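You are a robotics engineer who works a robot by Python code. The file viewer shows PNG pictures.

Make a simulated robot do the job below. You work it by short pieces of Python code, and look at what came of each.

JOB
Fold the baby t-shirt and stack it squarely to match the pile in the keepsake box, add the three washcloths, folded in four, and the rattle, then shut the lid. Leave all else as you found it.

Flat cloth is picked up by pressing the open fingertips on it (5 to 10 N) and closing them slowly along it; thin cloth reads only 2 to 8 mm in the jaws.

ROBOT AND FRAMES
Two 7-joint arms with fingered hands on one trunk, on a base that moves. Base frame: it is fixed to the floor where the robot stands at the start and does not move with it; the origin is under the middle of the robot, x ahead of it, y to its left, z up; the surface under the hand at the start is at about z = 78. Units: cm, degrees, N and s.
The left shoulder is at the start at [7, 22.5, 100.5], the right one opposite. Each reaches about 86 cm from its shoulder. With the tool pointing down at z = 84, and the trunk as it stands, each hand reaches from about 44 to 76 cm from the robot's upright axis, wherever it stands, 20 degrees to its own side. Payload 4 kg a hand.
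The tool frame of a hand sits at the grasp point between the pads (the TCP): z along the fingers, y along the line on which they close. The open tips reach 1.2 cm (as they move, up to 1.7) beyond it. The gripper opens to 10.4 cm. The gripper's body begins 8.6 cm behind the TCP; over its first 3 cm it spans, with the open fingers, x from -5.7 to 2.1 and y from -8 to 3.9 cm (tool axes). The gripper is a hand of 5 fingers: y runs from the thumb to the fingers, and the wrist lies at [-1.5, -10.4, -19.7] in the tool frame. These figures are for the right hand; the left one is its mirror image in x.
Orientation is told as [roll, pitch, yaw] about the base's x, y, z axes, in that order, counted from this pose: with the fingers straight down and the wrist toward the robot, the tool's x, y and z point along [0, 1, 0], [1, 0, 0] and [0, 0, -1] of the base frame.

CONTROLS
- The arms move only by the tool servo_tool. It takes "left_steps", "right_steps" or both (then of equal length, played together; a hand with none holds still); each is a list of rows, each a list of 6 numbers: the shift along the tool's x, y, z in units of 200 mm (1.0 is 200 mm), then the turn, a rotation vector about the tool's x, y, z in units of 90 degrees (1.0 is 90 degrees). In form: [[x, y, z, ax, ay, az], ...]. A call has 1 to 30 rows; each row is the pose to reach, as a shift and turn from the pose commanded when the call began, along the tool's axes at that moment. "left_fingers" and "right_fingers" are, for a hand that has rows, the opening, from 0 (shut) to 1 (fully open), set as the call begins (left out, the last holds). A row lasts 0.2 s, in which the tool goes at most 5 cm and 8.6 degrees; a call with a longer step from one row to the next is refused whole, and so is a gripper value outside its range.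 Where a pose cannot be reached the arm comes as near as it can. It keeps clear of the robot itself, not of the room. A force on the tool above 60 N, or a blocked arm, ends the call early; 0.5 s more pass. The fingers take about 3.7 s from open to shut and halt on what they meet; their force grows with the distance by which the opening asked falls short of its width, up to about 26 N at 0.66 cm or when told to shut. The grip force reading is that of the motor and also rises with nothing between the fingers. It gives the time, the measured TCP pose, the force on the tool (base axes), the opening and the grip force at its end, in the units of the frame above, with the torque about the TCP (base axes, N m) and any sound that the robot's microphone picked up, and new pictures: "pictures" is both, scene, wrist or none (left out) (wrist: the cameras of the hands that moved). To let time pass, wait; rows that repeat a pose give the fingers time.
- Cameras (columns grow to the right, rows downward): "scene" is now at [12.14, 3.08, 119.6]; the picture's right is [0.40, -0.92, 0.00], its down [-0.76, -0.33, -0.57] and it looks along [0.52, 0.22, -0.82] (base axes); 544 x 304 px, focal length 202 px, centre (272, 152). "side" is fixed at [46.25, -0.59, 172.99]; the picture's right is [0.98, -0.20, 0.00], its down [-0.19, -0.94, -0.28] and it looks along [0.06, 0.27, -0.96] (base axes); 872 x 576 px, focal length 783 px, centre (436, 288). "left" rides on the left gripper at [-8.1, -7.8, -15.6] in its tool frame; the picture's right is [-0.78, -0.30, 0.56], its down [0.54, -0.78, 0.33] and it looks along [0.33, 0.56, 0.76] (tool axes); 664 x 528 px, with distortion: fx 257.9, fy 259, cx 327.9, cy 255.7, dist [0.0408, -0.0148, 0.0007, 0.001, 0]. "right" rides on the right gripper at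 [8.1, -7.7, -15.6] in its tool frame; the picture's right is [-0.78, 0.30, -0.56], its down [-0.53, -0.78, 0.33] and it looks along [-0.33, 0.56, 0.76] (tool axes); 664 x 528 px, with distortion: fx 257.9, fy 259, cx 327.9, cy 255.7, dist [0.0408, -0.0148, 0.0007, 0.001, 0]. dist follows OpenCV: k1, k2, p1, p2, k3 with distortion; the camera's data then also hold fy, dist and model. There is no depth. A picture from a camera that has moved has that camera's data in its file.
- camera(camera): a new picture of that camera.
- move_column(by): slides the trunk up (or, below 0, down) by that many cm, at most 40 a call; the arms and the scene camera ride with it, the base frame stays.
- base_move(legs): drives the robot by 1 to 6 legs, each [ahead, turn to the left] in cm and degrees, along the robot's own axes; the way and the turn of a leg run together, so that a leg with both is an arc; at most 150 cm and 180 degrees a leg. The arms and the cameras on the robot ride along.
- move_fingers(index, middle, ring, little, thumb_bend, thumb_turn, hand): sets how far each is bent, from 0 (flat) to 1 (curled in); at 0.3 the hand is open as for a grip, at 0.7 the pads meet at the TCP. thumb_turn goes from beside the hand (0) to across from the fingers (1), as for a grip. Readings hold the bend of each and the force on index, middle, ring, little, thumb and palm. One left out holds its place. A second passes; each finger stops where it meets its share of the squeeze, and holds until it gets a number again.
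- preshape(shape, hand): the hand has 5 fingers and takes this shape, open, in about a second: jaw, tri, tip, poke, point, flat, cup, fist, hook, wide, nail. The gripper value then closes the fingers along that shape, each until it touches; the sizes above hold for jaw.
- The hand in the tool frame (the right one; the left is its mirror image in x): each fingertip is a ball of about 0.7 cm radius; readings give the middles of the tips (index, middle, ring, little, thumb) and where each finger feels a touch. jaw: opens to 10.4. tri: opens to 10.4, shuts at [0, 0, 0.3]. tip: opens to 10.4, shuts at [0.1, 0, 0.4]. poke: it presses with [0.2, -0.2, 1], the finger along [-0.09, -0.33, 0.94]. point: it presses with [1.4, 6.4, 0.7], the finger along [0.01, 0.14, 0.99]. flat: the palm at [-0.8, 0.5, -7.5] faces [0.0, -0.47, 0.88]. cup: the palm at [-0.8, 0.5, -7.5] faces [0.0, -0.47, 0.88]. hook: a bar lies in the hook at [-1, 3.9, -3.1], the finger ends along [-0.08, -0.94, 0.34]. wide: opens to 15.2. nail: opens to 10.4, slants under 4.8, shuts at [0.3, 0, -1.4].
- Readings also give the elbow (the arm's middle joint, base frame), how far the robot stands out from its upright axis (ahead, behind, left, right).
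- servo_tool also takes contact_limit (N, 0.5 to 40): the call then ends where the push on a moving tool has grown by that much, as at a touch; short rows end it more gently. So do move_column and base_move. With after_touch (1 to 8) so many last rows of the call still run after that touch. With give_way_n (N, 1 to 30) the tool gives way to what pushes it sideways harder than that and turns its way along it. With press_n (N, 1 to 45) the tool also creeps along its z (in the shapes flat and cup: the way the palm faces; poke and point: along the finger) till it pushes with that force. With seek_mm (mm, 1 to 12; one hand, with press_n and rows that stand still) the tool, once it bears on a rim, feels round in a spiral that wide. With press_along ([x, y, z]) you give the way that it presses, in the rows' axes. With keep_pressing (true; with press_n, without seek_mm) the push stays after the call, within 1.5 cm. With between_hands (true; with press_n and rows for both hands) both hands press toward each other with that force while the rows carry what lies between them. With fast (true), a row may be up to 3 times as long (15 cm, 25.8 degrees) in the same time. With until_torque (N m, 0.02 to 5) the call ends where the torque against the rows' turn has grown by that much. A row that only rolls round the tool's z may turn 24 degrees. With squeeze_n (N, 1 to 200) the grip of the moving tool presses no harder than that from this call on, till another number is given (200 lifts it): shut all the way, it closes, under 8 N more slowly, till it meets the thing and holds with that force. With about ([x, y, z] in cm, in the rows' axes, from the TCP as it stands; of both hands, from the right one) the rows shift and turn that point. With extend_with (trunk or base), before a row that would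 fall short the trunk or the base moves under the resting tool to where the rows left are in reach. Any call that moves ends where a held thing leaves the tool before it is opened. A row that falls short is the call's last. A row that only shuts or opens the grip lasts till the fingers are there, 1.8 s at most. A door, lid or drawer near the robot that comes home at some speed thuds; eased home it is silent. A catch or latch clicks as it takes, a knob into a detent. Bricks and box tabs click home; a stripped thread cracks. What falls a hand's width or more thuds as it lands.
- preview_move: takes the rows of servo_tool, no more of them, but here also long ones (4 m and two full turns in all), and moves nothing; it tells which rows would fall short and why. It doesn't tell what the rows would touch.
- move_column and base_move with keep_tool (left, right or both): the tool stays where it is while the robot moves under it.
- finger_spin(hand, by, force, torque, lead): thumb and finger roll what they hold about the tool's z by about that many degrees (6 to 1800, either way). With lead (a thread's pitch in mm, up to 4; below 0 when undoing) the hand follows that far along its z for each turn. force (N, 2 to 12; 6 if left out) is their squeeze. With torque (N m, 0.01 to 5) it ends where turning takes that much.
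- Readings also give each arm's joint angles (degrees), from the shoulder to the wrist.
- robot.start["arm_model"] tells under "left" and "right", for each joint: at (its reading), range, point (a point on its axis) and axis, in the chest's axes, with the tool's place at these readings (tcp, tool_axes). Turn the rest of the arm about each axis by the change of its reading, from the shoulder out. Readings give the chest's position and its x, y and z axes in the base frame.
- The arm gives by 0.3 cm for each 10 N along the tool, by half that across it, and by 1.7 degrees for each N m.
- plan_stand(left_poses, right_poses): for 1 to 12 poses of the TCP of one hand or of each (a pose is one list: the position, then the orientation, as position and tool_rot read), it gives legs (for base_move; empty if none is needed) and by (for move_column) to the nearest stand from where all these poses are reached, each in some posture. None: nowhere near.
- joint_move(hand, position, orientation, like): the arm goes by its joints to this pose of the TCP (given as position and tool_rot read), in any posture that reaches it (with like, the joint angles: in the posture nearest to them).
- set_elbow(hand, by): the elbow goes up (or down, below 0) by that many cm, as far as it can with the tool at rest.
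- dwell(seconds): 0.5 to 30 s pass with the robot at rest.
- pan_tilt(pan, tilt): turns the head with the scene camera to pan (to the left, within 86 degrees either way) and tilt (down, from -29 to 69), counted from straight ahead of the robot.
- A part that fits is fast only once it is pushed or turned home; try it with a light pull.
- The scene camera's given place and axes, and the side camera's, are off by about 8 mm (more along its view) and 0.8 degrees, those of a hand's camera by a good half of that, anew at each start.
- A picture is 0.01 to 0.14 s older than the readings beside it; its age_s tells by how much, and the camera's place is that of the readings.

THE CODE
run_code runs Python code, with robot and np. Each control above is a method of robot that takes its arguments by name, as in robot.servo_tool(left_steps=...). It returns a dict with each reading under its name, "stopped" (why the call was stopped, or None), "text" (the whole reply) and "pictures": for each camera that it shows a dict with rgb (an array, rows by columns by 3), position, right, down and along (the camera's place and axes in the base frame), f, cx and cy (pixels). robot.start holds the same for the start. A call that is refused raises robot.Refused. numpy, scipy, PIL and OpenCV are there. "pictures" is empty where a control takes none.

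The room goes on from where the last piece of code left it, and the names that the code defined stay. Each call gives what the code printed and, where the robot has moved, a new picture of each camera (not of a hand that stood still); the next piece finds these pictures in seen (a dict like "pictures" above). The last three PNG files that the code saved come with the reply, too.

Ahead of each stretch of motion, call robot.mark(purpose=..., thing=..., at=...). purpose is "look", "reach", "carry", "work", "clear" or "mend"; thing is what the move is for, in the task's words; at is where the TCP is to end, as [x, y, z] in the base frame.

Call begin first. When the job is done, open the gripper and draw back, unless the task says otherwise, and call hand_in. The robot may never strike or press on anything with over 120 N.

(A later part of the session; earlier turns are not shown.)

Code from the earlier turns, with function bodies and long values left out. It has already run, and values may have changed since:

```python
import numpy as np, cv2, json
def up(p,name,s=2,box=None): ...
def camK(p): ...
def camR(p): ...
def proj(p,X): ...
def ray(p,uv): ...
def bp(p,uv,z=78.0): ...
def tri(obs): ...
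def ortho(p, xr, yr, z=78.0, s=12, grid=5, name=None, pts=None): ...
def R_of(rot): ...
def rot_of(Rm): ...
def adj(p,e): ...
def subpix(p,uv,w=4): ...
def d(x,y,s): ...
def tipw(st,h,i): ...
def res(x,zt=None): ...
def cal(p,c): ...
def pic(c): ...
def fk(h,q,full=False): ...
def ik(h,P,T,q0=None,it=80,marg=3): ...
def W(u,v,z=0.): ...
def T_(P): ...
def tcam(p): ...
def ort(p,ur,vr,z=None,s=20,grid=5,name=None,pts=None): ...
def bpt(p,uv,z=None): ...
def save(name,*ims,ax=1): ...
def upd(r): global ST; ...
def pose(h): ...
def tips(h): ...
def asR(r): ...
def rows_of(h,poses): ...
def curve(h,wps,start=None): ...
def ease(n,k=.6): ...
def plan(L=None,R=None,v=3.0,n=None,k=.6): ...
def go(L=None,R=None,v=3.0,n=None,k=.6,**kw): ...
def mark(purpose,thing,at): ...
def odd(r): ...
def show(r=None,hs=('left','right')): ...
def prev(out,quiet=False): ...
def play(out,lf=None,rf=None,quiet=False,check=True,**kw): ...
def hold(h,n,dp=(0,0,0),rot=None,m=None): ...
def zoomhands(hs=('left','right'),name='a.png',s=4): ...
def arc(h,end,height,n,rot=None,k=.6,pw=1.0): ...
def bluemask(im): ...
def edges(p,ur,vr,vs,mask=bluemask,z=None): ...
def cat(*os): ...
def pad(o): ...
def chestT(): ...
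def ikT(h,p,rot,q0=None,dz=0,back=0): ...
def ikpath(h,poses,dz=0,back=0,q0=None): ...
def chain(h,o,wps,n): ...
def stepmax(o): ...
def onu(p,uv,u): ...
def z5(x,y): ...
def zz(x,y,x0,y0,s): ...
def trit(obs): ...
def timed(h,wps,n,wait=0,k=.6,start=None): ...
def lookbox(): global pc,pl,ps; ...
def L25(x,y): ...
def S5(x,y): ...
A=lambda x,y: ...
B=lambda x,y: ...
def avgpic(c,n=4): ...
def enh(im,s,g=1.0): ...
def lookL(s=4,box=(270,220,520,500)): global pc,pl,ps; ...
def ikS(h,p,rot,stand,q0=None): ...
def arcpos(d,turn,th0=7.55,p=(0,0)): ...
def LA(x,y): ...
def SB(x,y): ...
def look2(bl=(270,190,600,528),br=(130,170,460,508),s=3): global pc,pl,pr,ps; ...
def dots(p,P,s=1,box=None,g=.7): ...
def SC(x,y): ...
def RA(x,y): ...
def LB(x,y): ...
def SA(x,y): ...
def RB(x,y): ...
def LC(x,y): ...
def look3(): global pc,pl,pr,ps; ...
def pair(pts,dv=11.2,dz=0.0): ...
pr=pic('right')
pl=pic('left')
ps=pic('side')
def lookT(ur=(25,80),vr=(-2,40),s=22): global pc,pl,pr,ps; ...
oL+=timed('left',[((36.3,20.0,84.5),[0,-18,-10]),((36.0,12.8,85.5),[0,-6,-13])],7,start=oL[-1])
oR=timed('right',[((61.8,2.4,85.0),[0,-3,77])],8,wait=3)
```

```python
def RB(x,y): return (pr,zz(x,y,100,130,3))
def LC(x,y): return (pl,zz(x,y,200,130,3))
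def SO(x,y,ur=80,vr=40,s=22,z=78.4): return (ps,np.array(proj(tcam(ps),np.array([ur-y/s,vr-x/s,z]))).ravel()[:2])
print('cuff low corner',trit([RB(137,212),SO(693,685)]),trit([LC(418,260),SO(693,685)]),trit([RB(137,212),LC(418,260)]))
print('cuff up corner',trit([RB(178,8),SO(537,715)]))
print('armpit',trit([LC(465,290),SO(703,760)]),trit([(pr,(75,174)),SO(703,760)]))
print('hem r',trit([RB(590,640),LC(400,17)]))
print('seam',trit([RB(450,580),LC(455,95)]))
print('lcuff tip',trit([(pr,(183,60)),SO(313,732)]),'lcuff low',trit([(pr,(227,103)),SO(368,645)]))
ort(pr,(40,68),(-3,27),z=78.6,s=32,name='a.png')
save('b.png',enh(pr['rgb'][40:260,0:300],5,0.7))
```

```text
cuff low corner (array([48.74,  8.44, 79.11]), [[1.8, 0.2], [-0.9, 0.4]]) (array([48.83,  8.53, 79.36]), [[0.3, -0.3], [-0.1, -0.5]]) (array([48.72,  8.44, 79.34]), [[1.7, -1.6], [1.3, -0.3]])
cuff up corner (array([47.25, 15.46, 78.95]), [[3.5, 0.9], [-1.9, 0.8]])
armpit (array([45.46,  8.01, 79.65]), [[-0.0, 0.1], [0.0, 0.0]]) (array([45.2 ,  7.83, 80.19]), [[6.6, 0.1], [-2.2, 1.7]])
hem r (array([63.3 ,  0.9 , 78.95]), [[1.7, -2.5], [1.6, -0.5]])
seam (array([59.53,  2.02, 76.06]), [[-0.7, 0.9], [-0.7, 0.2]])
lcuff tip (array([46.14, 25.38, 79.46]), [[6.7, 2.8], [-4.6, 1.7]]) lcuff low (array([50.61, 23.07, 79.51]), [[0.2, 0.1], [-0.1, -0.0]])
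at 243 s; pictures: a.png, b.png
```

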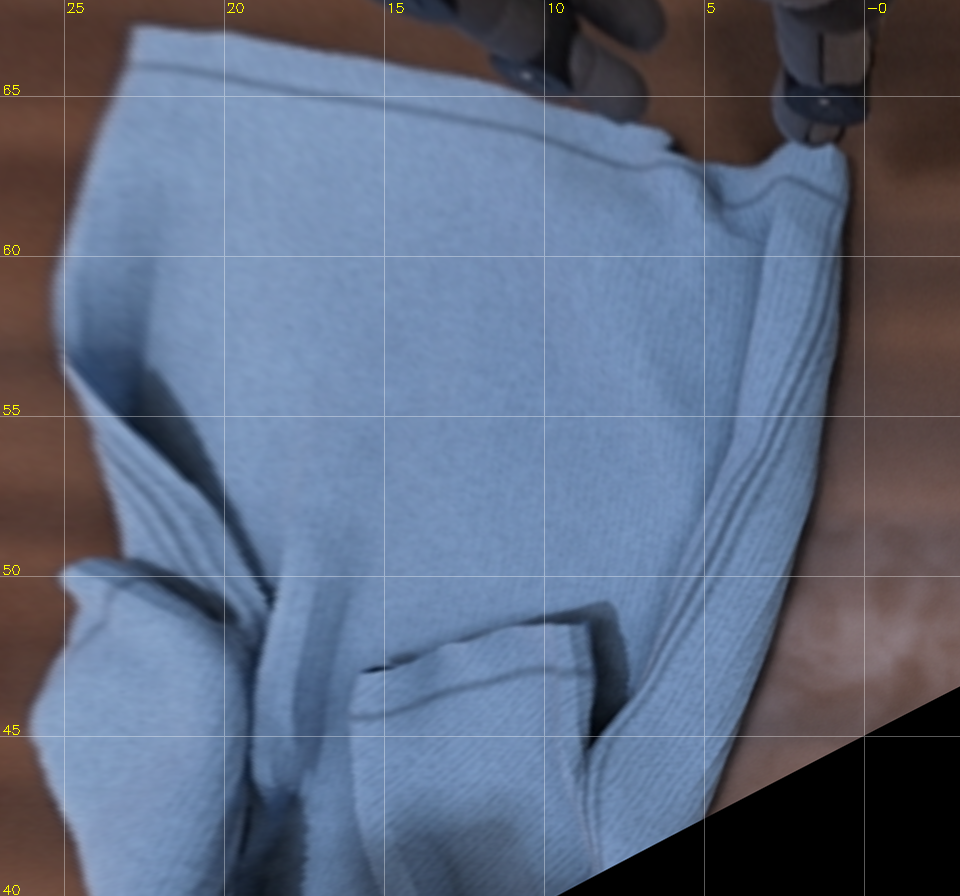

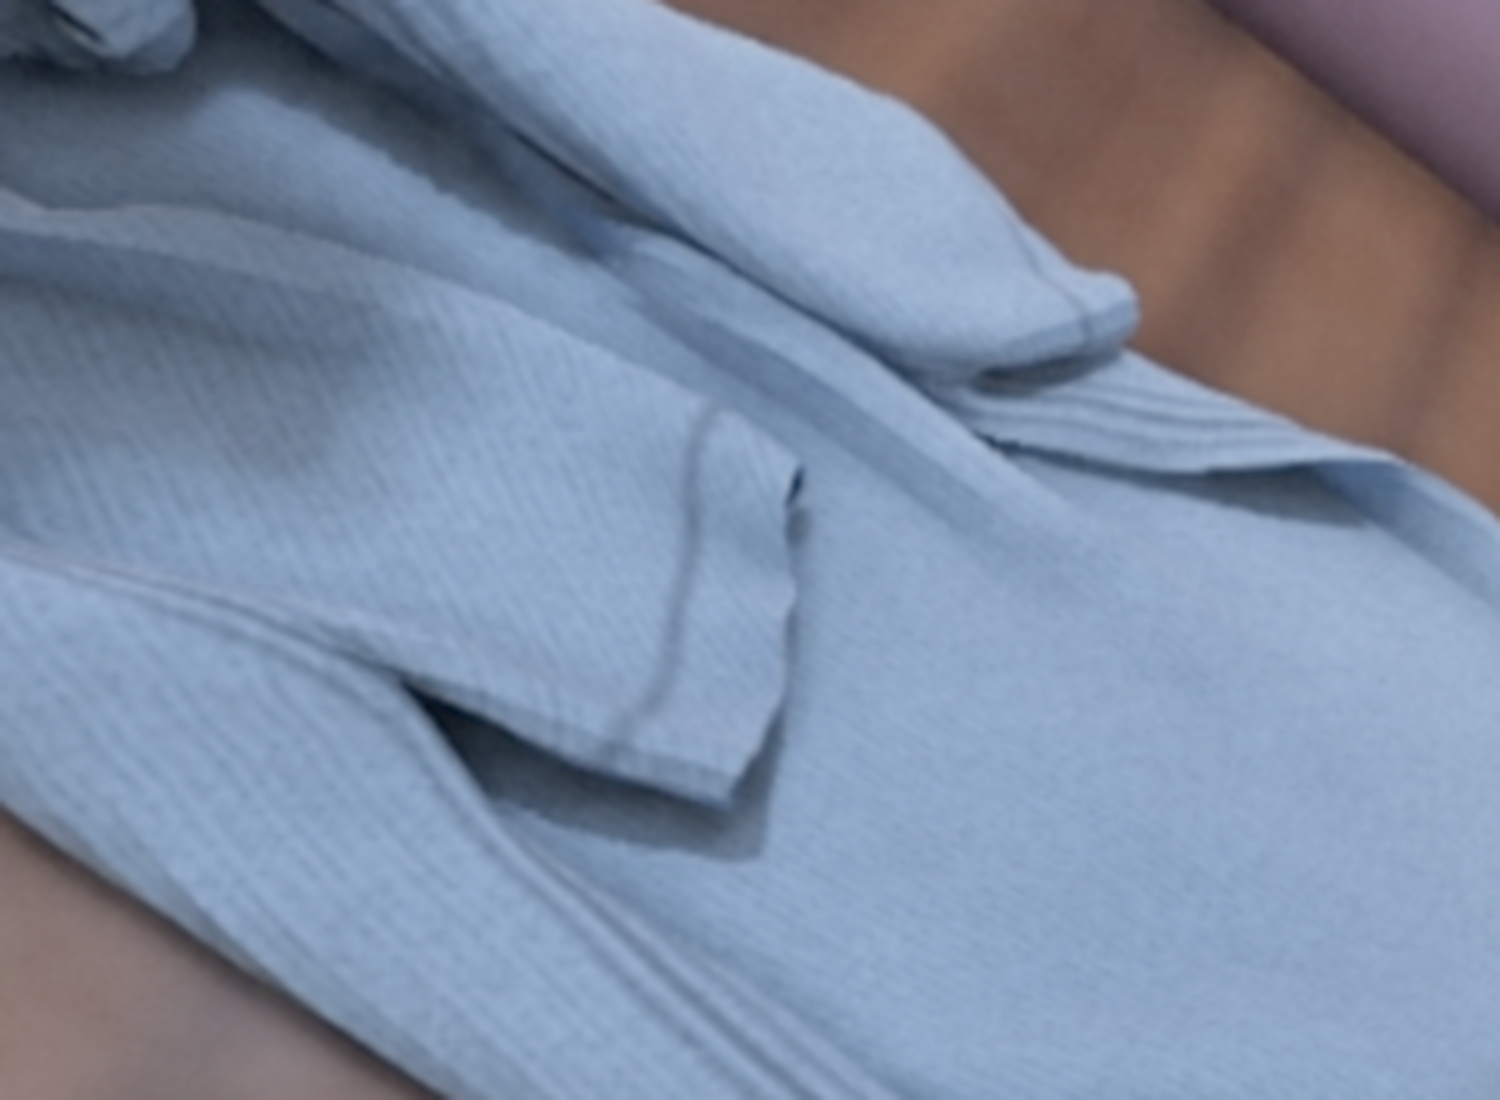

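```python
mark('reach','baby t-shirt',(47.9,9.9,80.15))
o=plan(L=[((46.5,10.4,84.0),[0,5,-8]),((48.2,9.95,81.6),[0,10,-6]),((48.05,9.9,80.15),[0,10,-6])],R=[((59.2,1.7,82.0),[0,-3,80]),((58.8,1.5,80.2),[0,-3,80])],n=9)
r=play(o,lf=0.28,rf=0.245)
print(tips('left')); print(tips('right'))
r=play({'right':hold('right',5)},press_n=7,check=False)
print(tips('right'))
pr=pic('right');pl=pic('left')
save('a.png',enh(pr['rgb'][30:430,0:450],3,0.7)); save('b.png',enh(pl['rgb'][200:440,250:500],4,0.9))
```

```text
t 245.0 stopped: None {'stops so far': 1}
  left [48.16  9.9  80.22] [-0.1   9.8  -5.75] F [-0.23  2.49  1.9 ] w 2.82 gf 0.0 [0.1, 0.0, 0.0, 0.1, 0.0, 0.0]
  right [58.81  1.55 80.16] [-0.2  -2.9  79.95] F [-0.89  0.59 -1.3 ] w 2.5 gf 0.0 [0.1, 0.0, 0.1, 0.0, 0.1, 0.1]
[[50.06  9.17 79.47]
 [50.34 10.78 79.45]
 [50.57 12.51 79.71]
 [51.12 13.79 81.06]
 [45.91 10.19 80.29]]
[[58.57  3.61 79.9 ]
 [60.23  3.26 79.82]
 [61.94  3.1  80.23]
 [63.48  2.87 81.46]
 [58.48 -0.38 79.74]]
t 246.2 stopped: None {'stops so far': 1}
  right [58.86  1.6  79.33] [-0.3  -2.8  79.95] F [0.13 1.33 7.8 ] w 2.55 gf 0.1 [0.0, 0.0, 0.0, 0.0, 7.8, 0.0]
[[58.63  3.66 79.06]
 [60.28  3.3  78.99]
 [62.    3.14 79.41]
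 [63.54  2.92 80.64]
 [58.53 -0.44 78.92]]
at 246 s; pictures: scene, right, left, side, a.png, b.png
```

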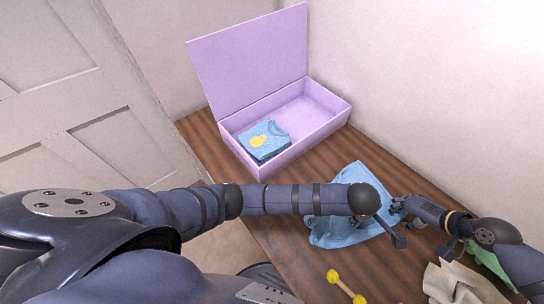

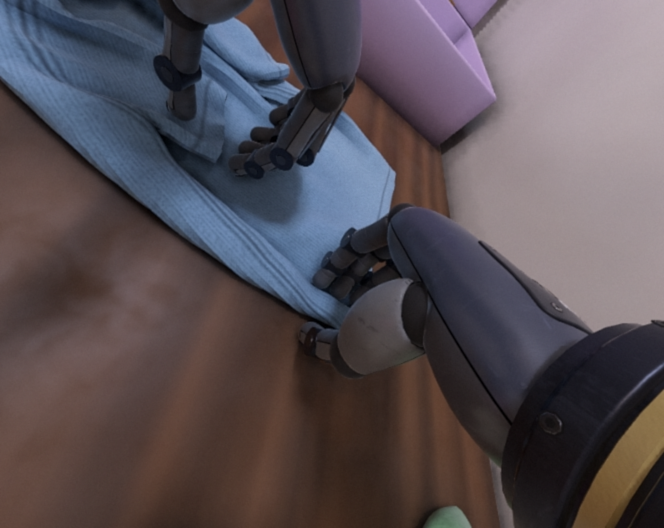

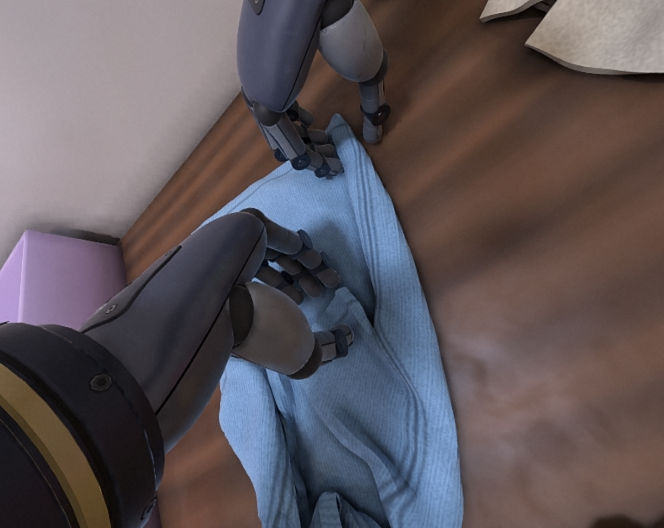

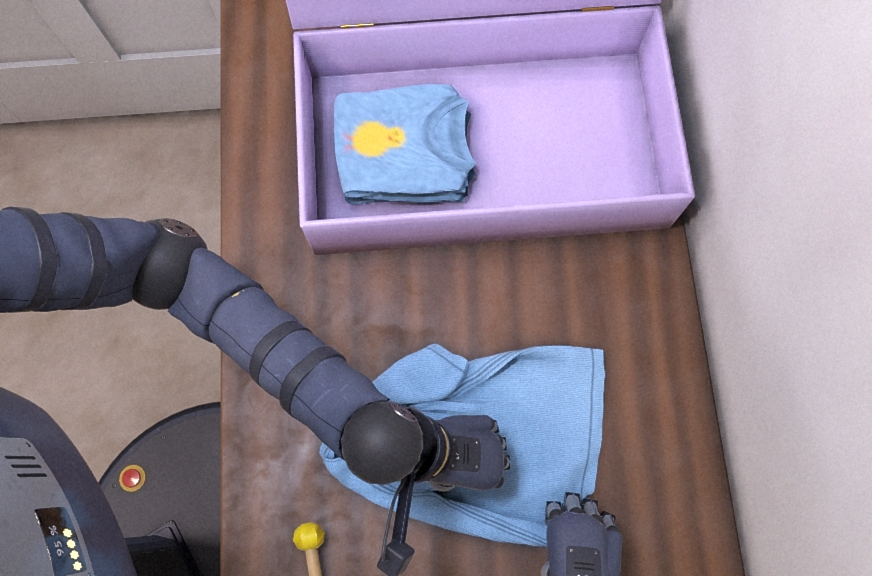

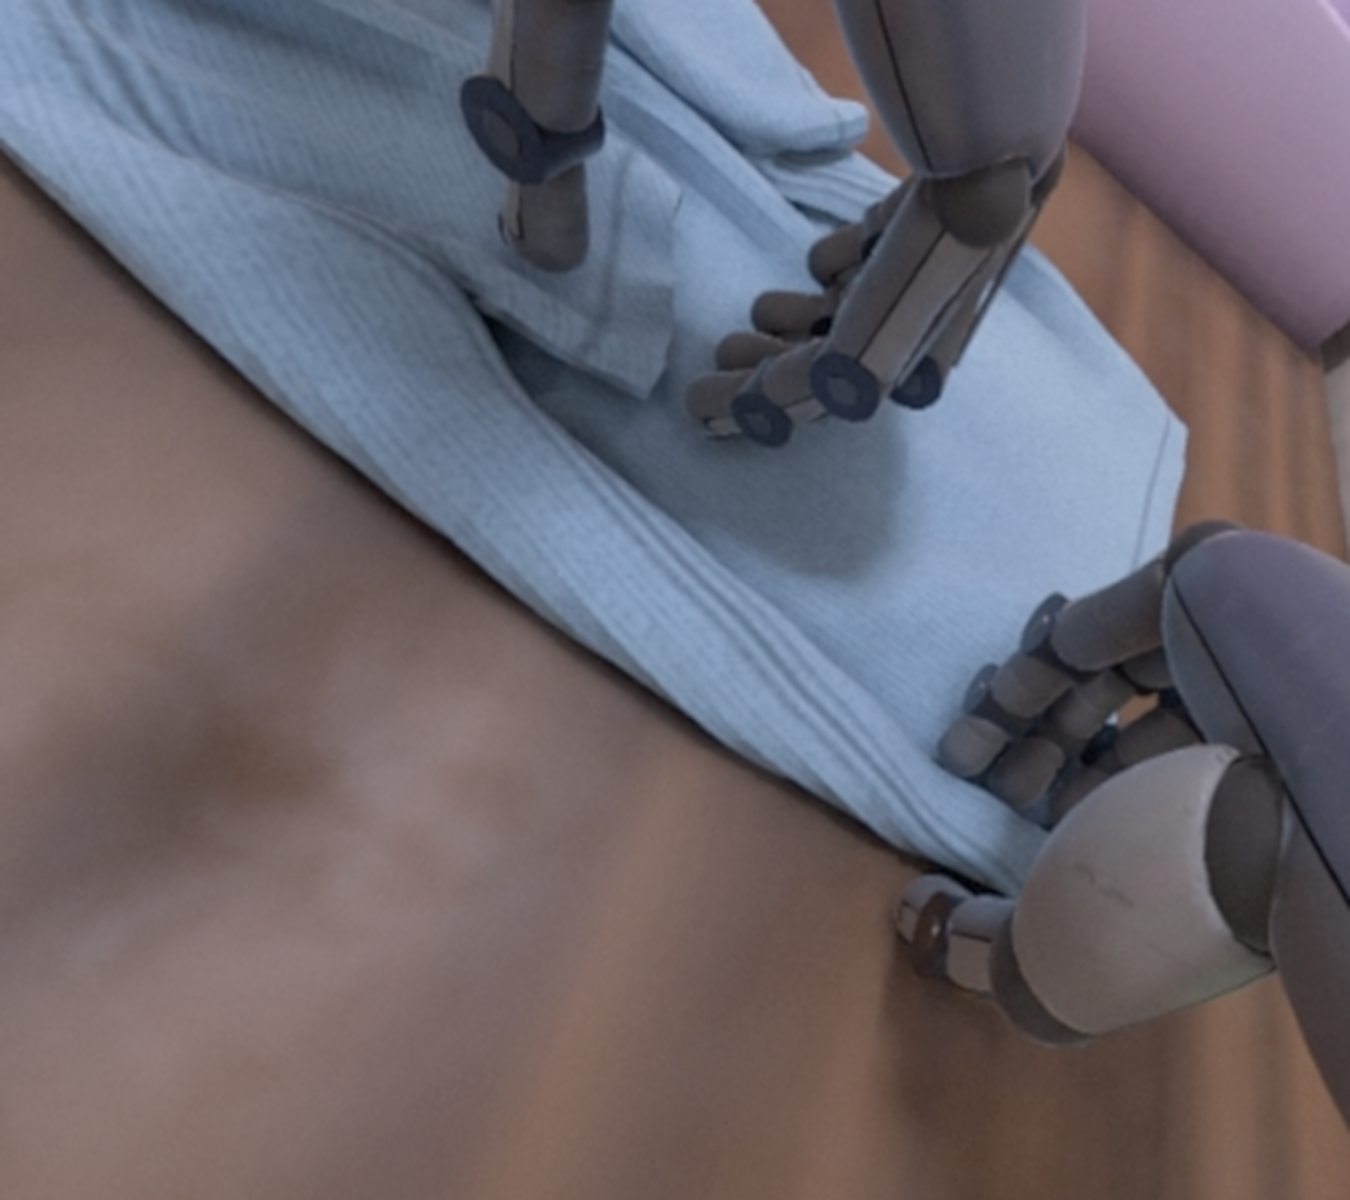

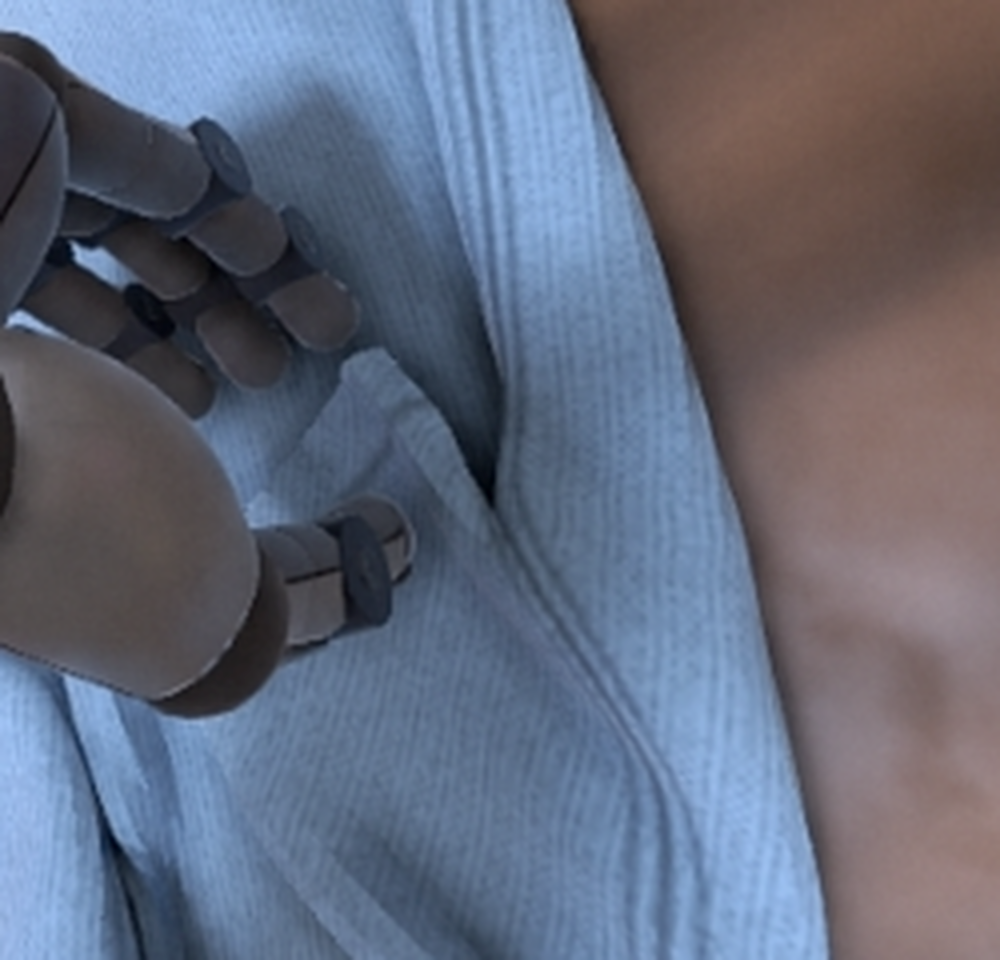

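```python
pL,RL=pose('left')
seqL=[((48.1,9.95,79.95),[0,5,-6]),((47.9,9.97,79.8),[0,2,-6]),((47.6,10.0,79.78),[0,1,-6]),((47.3,10.0,79.76),[0,0,-6]),((47.05,10.05,79.75),[0,-1,-6]),((47.0,10.05,79.75),[0,-1,-6]),((47.0,10.05,79.75),[0,-1,-6])]
r=play({'left':[(np.array(p),asR(q)) for p,q in seqL],'right':hold('right',7,(0.15,0.9,-.08),rot=[0,-5,80],m=5)},lf=0,rf=0)
print(tips('left')); print(tips('right'))
pr=pic('right');pl=pic('left')
save('a.png',enh(pr['rgb'][30:430,0:450],3,0.7)); save('b.png',enh(pl['rgb'][100:440,250:500],4,0.9))
```

```text
t 248.7 stopped: None {'stops so far': 1}
  left [47.02 10.1  79.69] [-0.1  -1.   -6.15] F [1.3  0.88 0.2 ] w 0.0 gf 26.0 [0.1, 0.0, 0.0, 0.1, 0.0, 0.1]
  right [58.94  2.49 79.35] [ 0.2  -5.   79.85] F [-2.64 -1.36  9.  ] w 0.0 gf 26.0 [0.0, 0.0, 0.1, 0.1, 7.6, 0.1]
[[47.4   9.38 79.22]
 [47.   11.1  79.41]
 [47.21 12.92 79.72]
 [47.67 14.29 80.87]
 [46.63 10.26 79.32]]
[[58.41  2.83 78.98]
 [60.27  2.54 78.98]
 [61.74  1.97 79.24]
 [63.28  1.8  80.6 ]
 [58.99  1.78 78.93]]
at 249 s; pictures: scene, right, left, side, a.png, b.png
```

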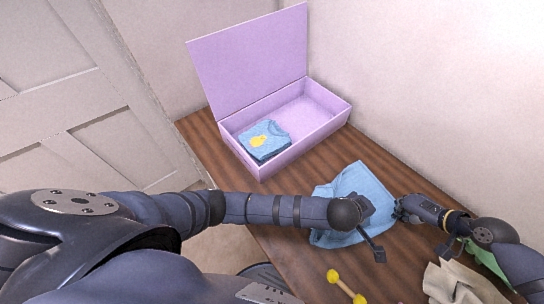

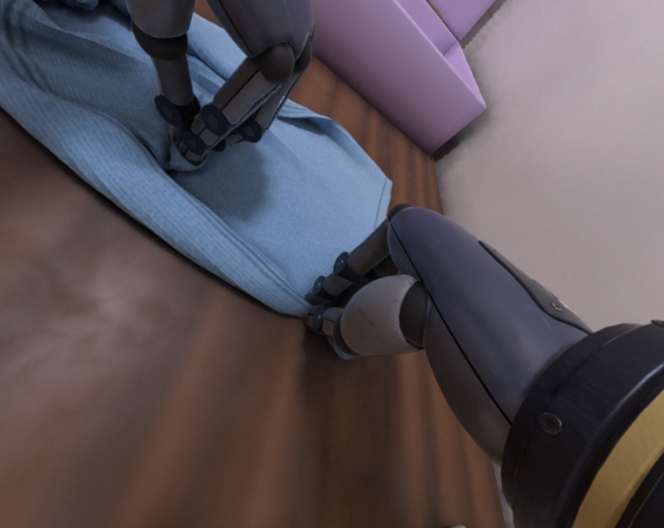

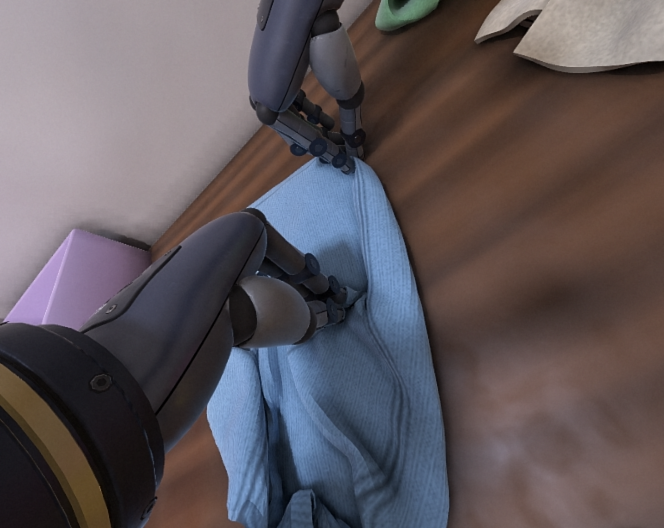

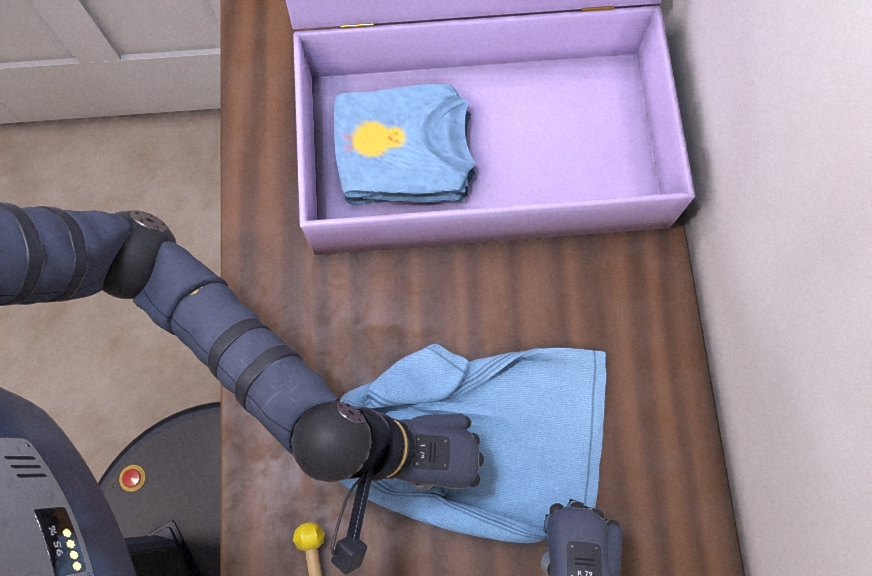

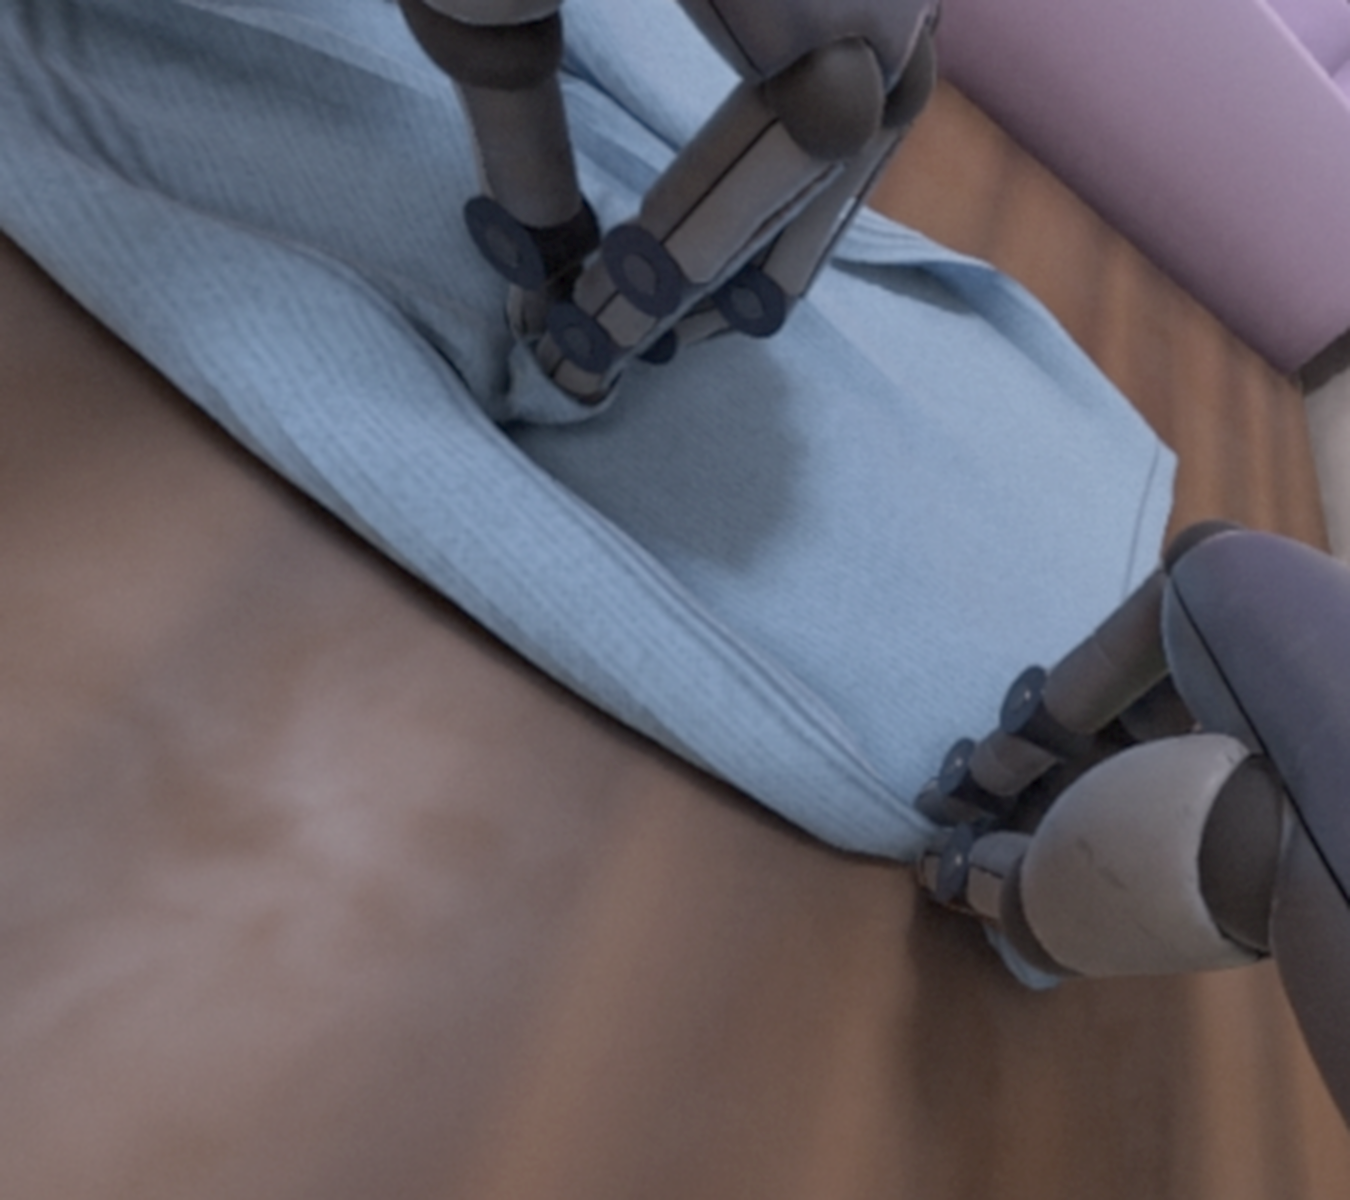

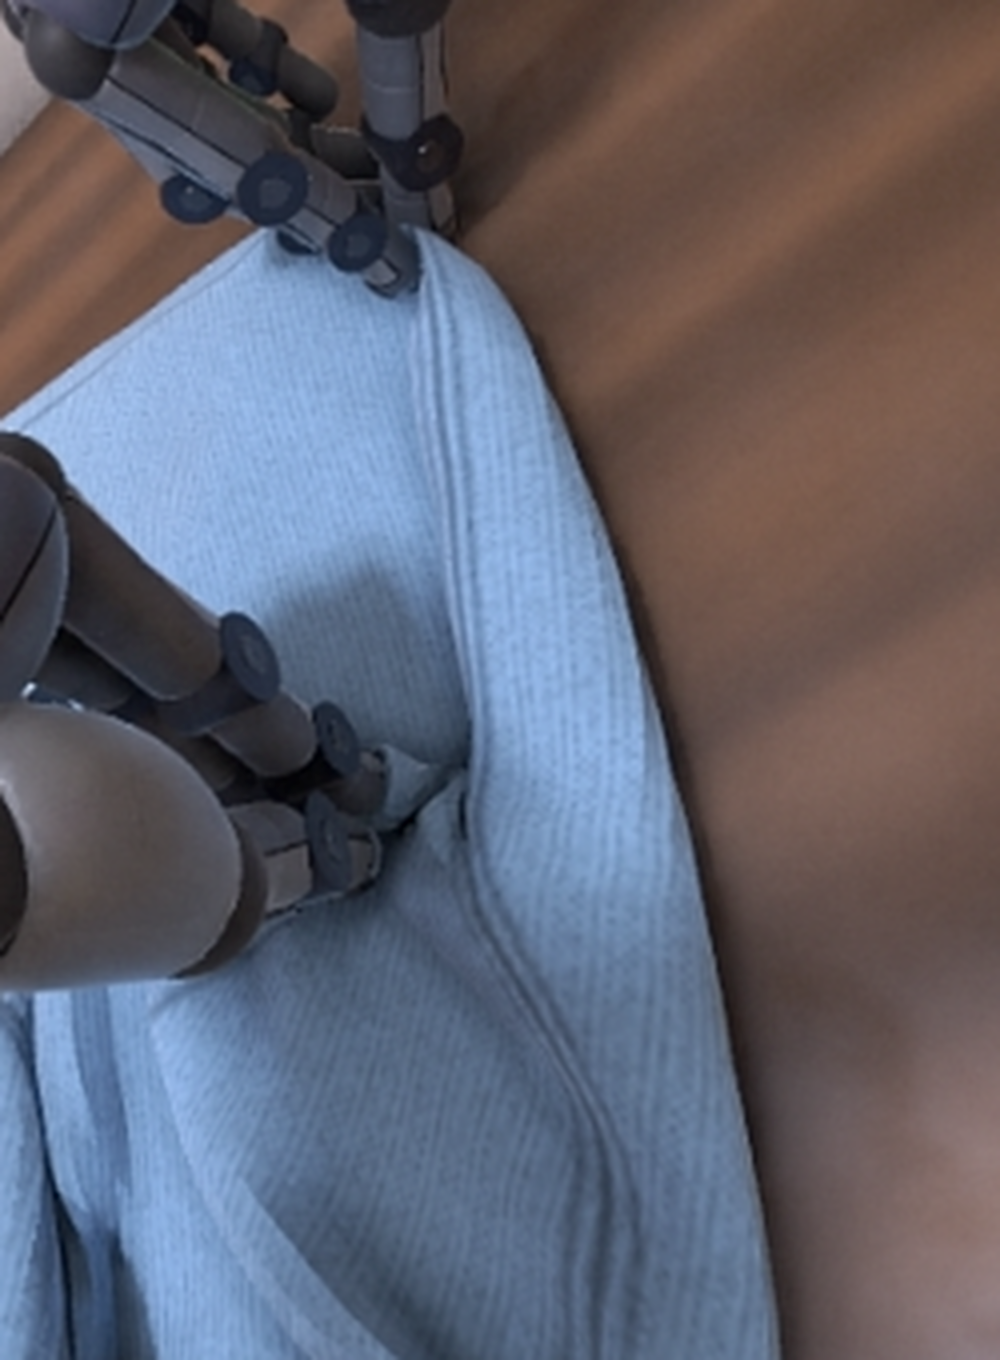

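```python
mark('work','baby t-shirt',(60.1,7.7,80.4))
r=play({'left':arc('left',(48.3,15.3,80.8),2.3,8,rot=[0,0,-8]),'right':arc('right',(60.1,7.7,80.5),2.6,8,rot=[0,-12,78])})
lookT()
save('b.png',enh(pr['rgb'][30:430,0:450],3,0.7)); save('c.png',enh(pl['rgb'][100:528,200:600],3,0.9))
```

```text
t 251.2 stopped: None {'stops so far': 1}
  left [48.36 15.3  80.77] [ 0.    0.1  -7.85] F [0.38 2.47 0.5 ] w 0.0 gf 26.4 [0.1, 0.1, 0.1, 0.0, 0.0, 0.0]
  right [60.13  7.69 80.1 ] [ -0.2  -12.1   78.45] F [-0.24  1.08  0.8 ] w 0.0 gf 25.8 [0.1, 0.0, 0.0, 0.0, 0.1, 0.0]
at 251 s; pictures: scene, right, left, side, a.png, b.png, c.png
```

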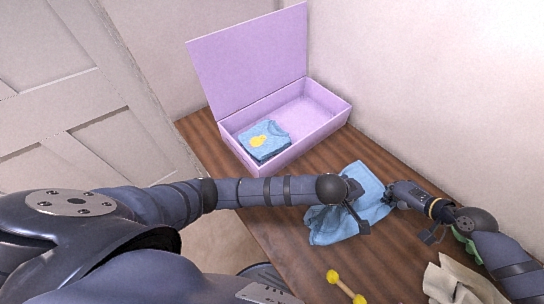

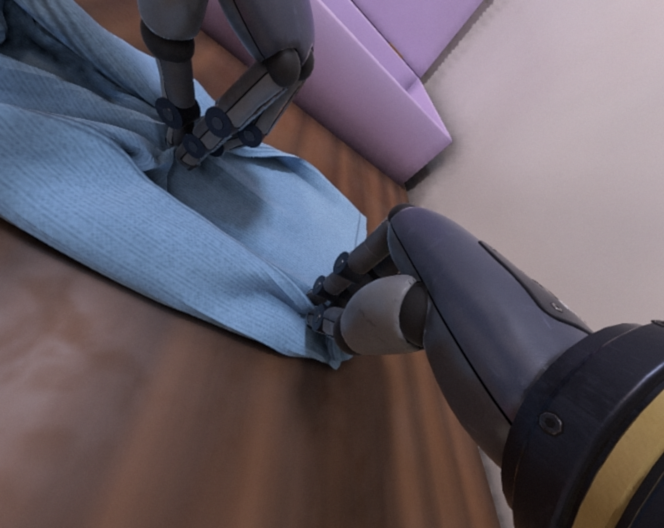

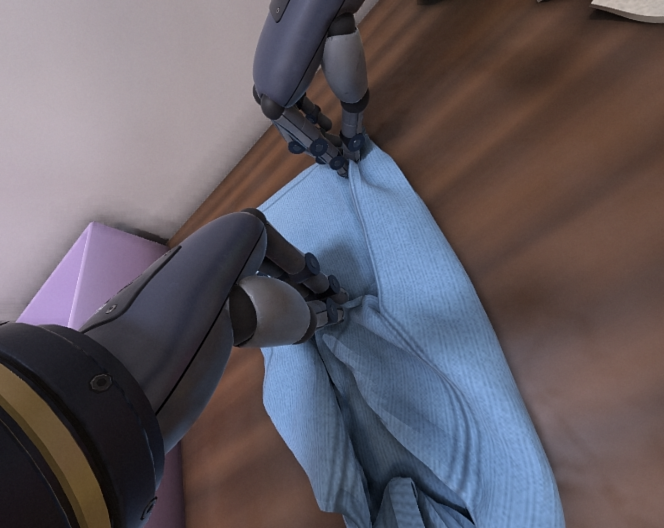

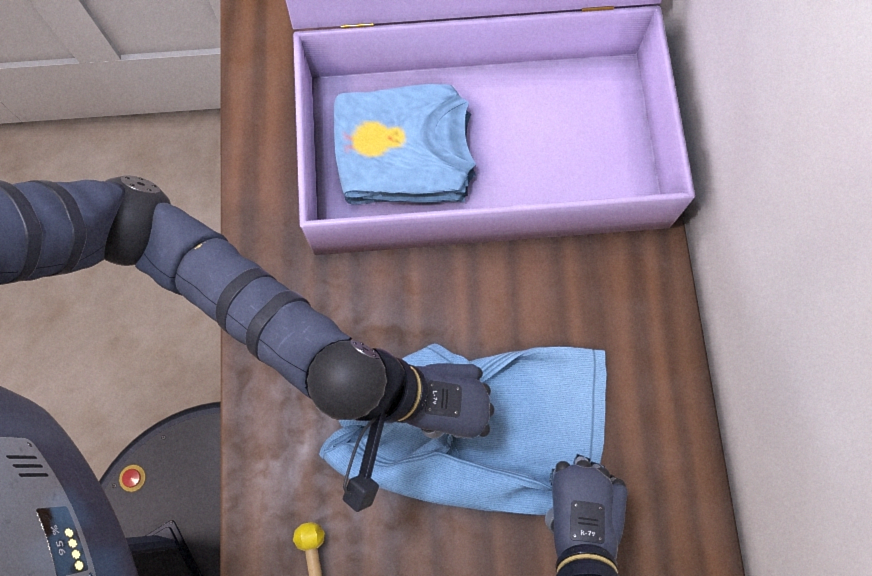

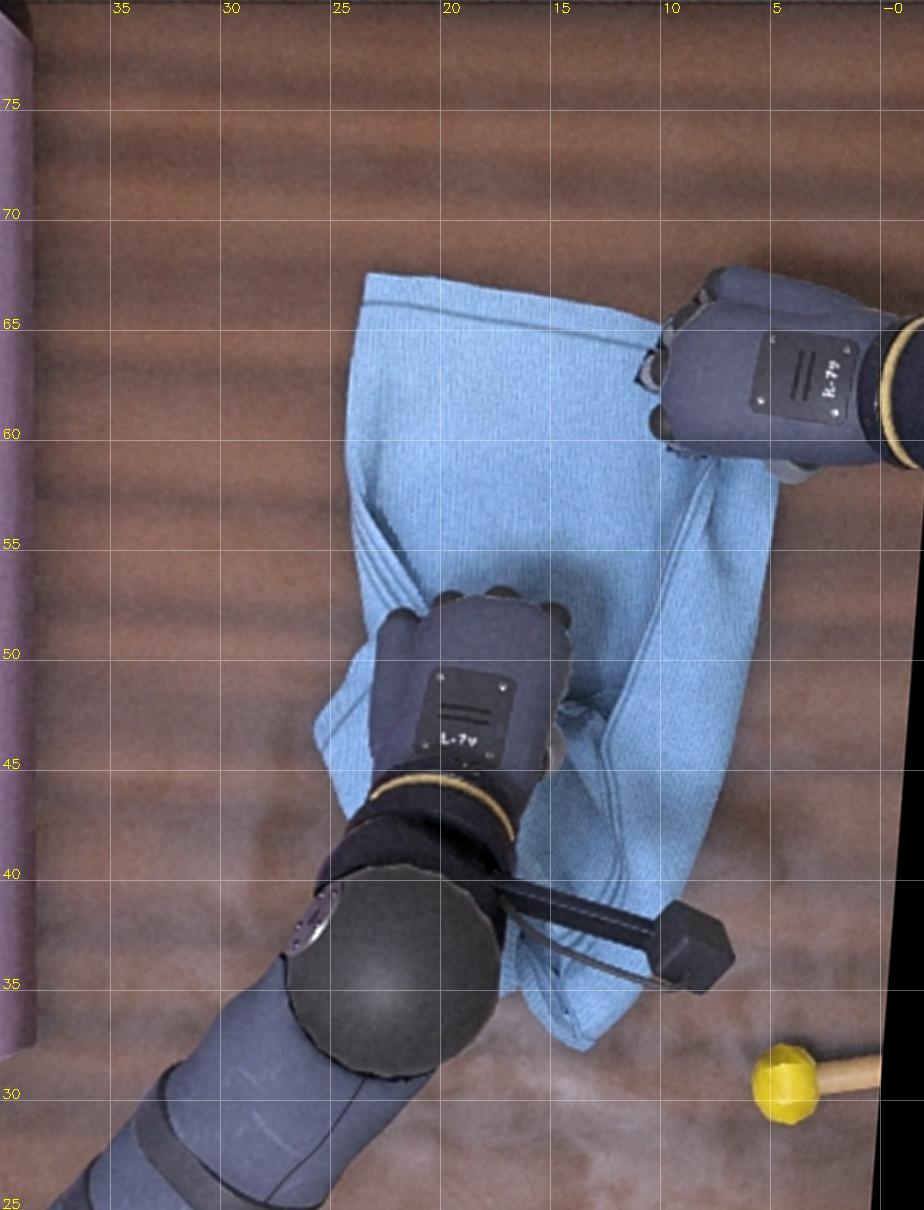

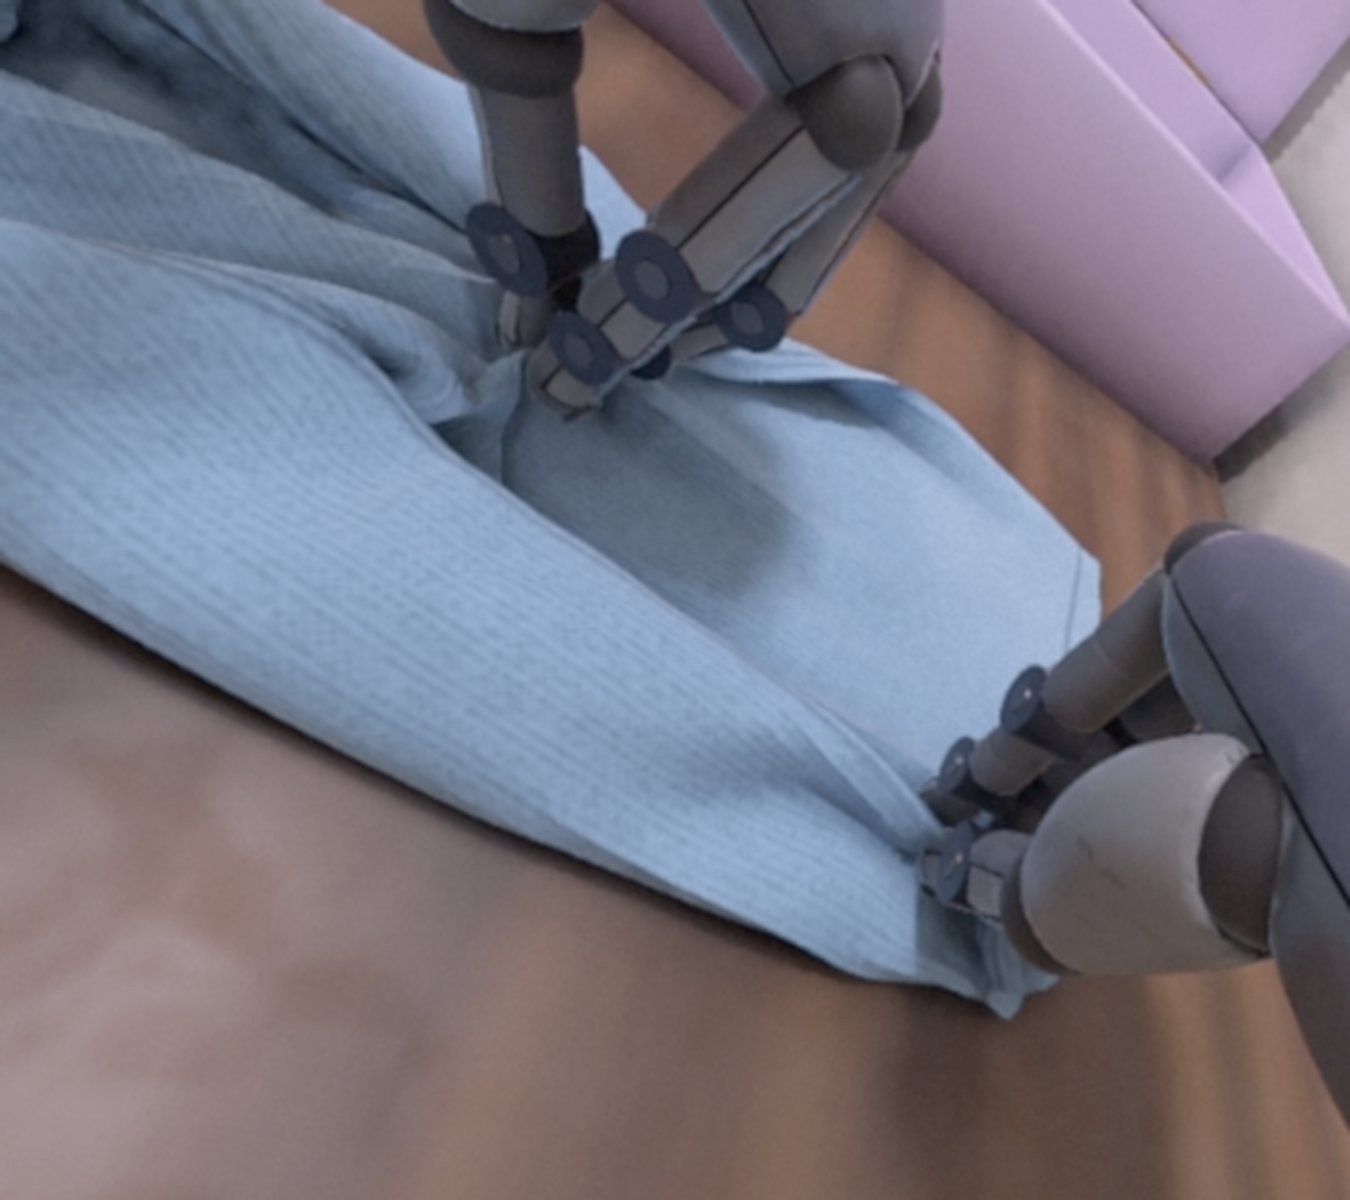

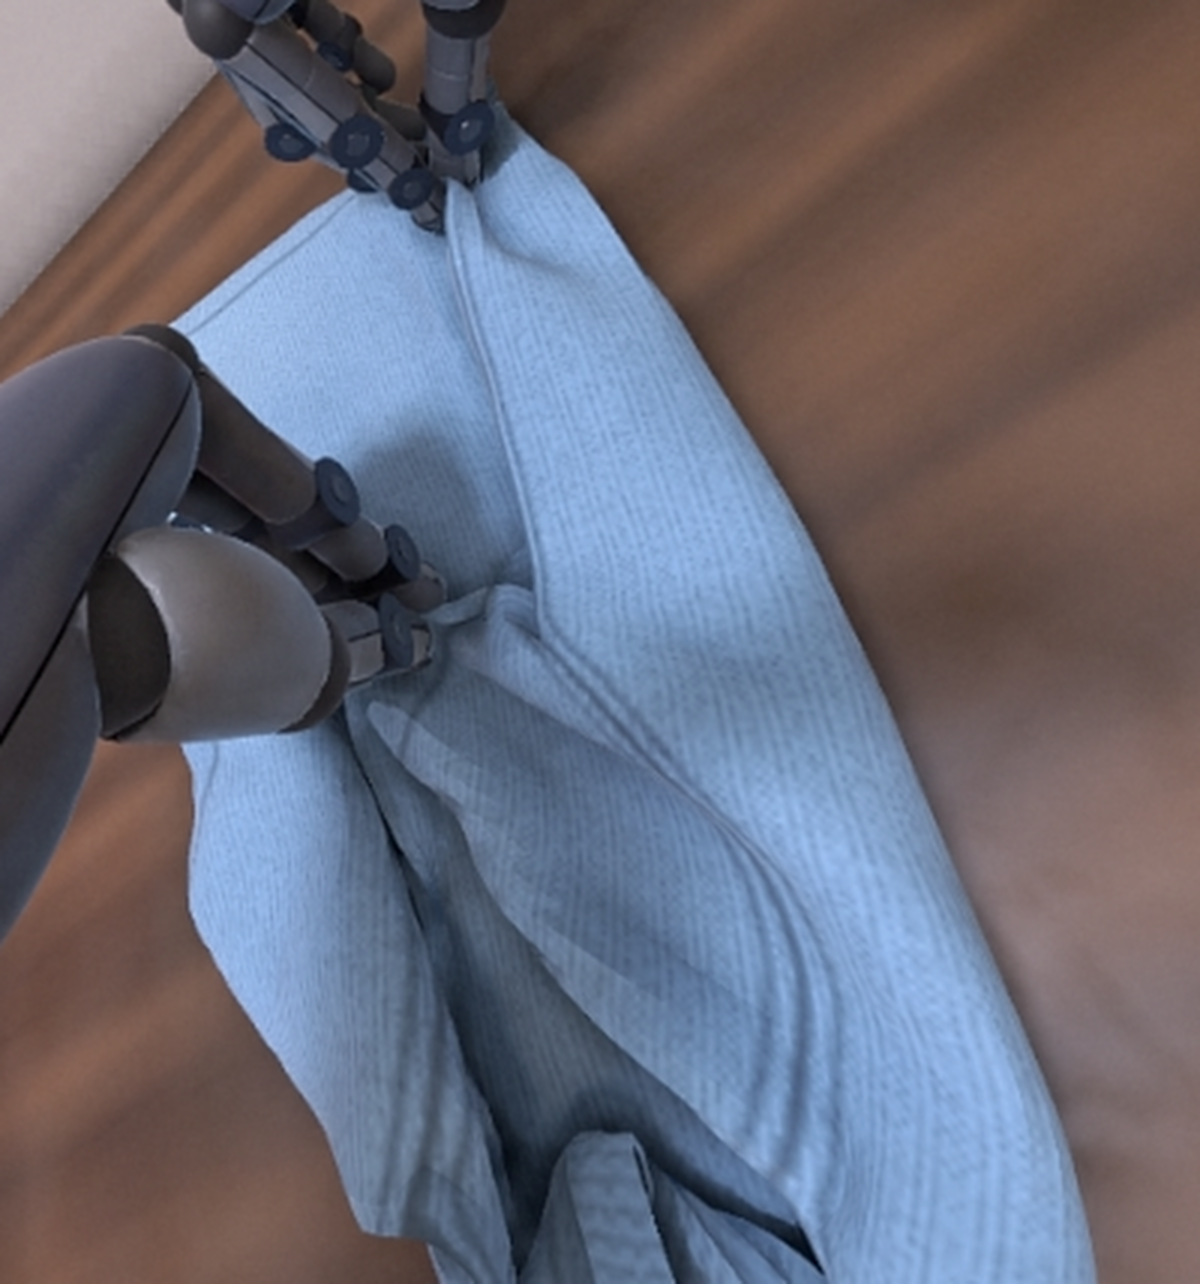

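```python
mark('reach','baby t-shirt',(64.6,22.6,83.0))
pR,_=pose('right'); pL,_=pose('left')
oR=timed('right',[(pR+np.array((0.3,1.3,0.7)),[0,-10,78])],4)
oR+=timed('right',[((61.5,13,84),[0,-4,78]),((64.6,22.4,83.2),[0,1,80])],7,start=oR[-1])
oL=timed('left',[(pL+np.array((0.5,0.3,0.6)),[0,2,-8])],4)
oL+=timed('left',[((49.5,18,84.5),[0,4,-8]),((48.6,24.3,83.8),[0,5,-8])],7,start=oL[-1])
r=play({'left':oL,'right':oR},lf=0.28,rf=0.25)
lookT()
save('b.png',enh(pr['rgb'][100:528,0:450],3,0.7)); save('c.png',enh(pl['rgb'][100:528,250:650],3,0.9))
```

```text
t 253.9 stopped: None {'stops so far': 1}
  left [48.55 24.3  83.86] [-0.2   4.8  -7.85] F [0.55 1.18 0.6 ] w 3.13 gf 0.1 [0.1, 0.0, 0.1, 0.0, 0.0, 0.1]
  right [64.58 22.45 83.22] [ 0.1   0.9  79.95] F [ 0.9  -0.69 -1.1 ] w 2.57 gf 0.1 [0.1, 0.0, 0.0, 0.0, 0.1, 0.1]
at 254 s; pictures: scene, right, left, side, a.png, b.png, c.png
```

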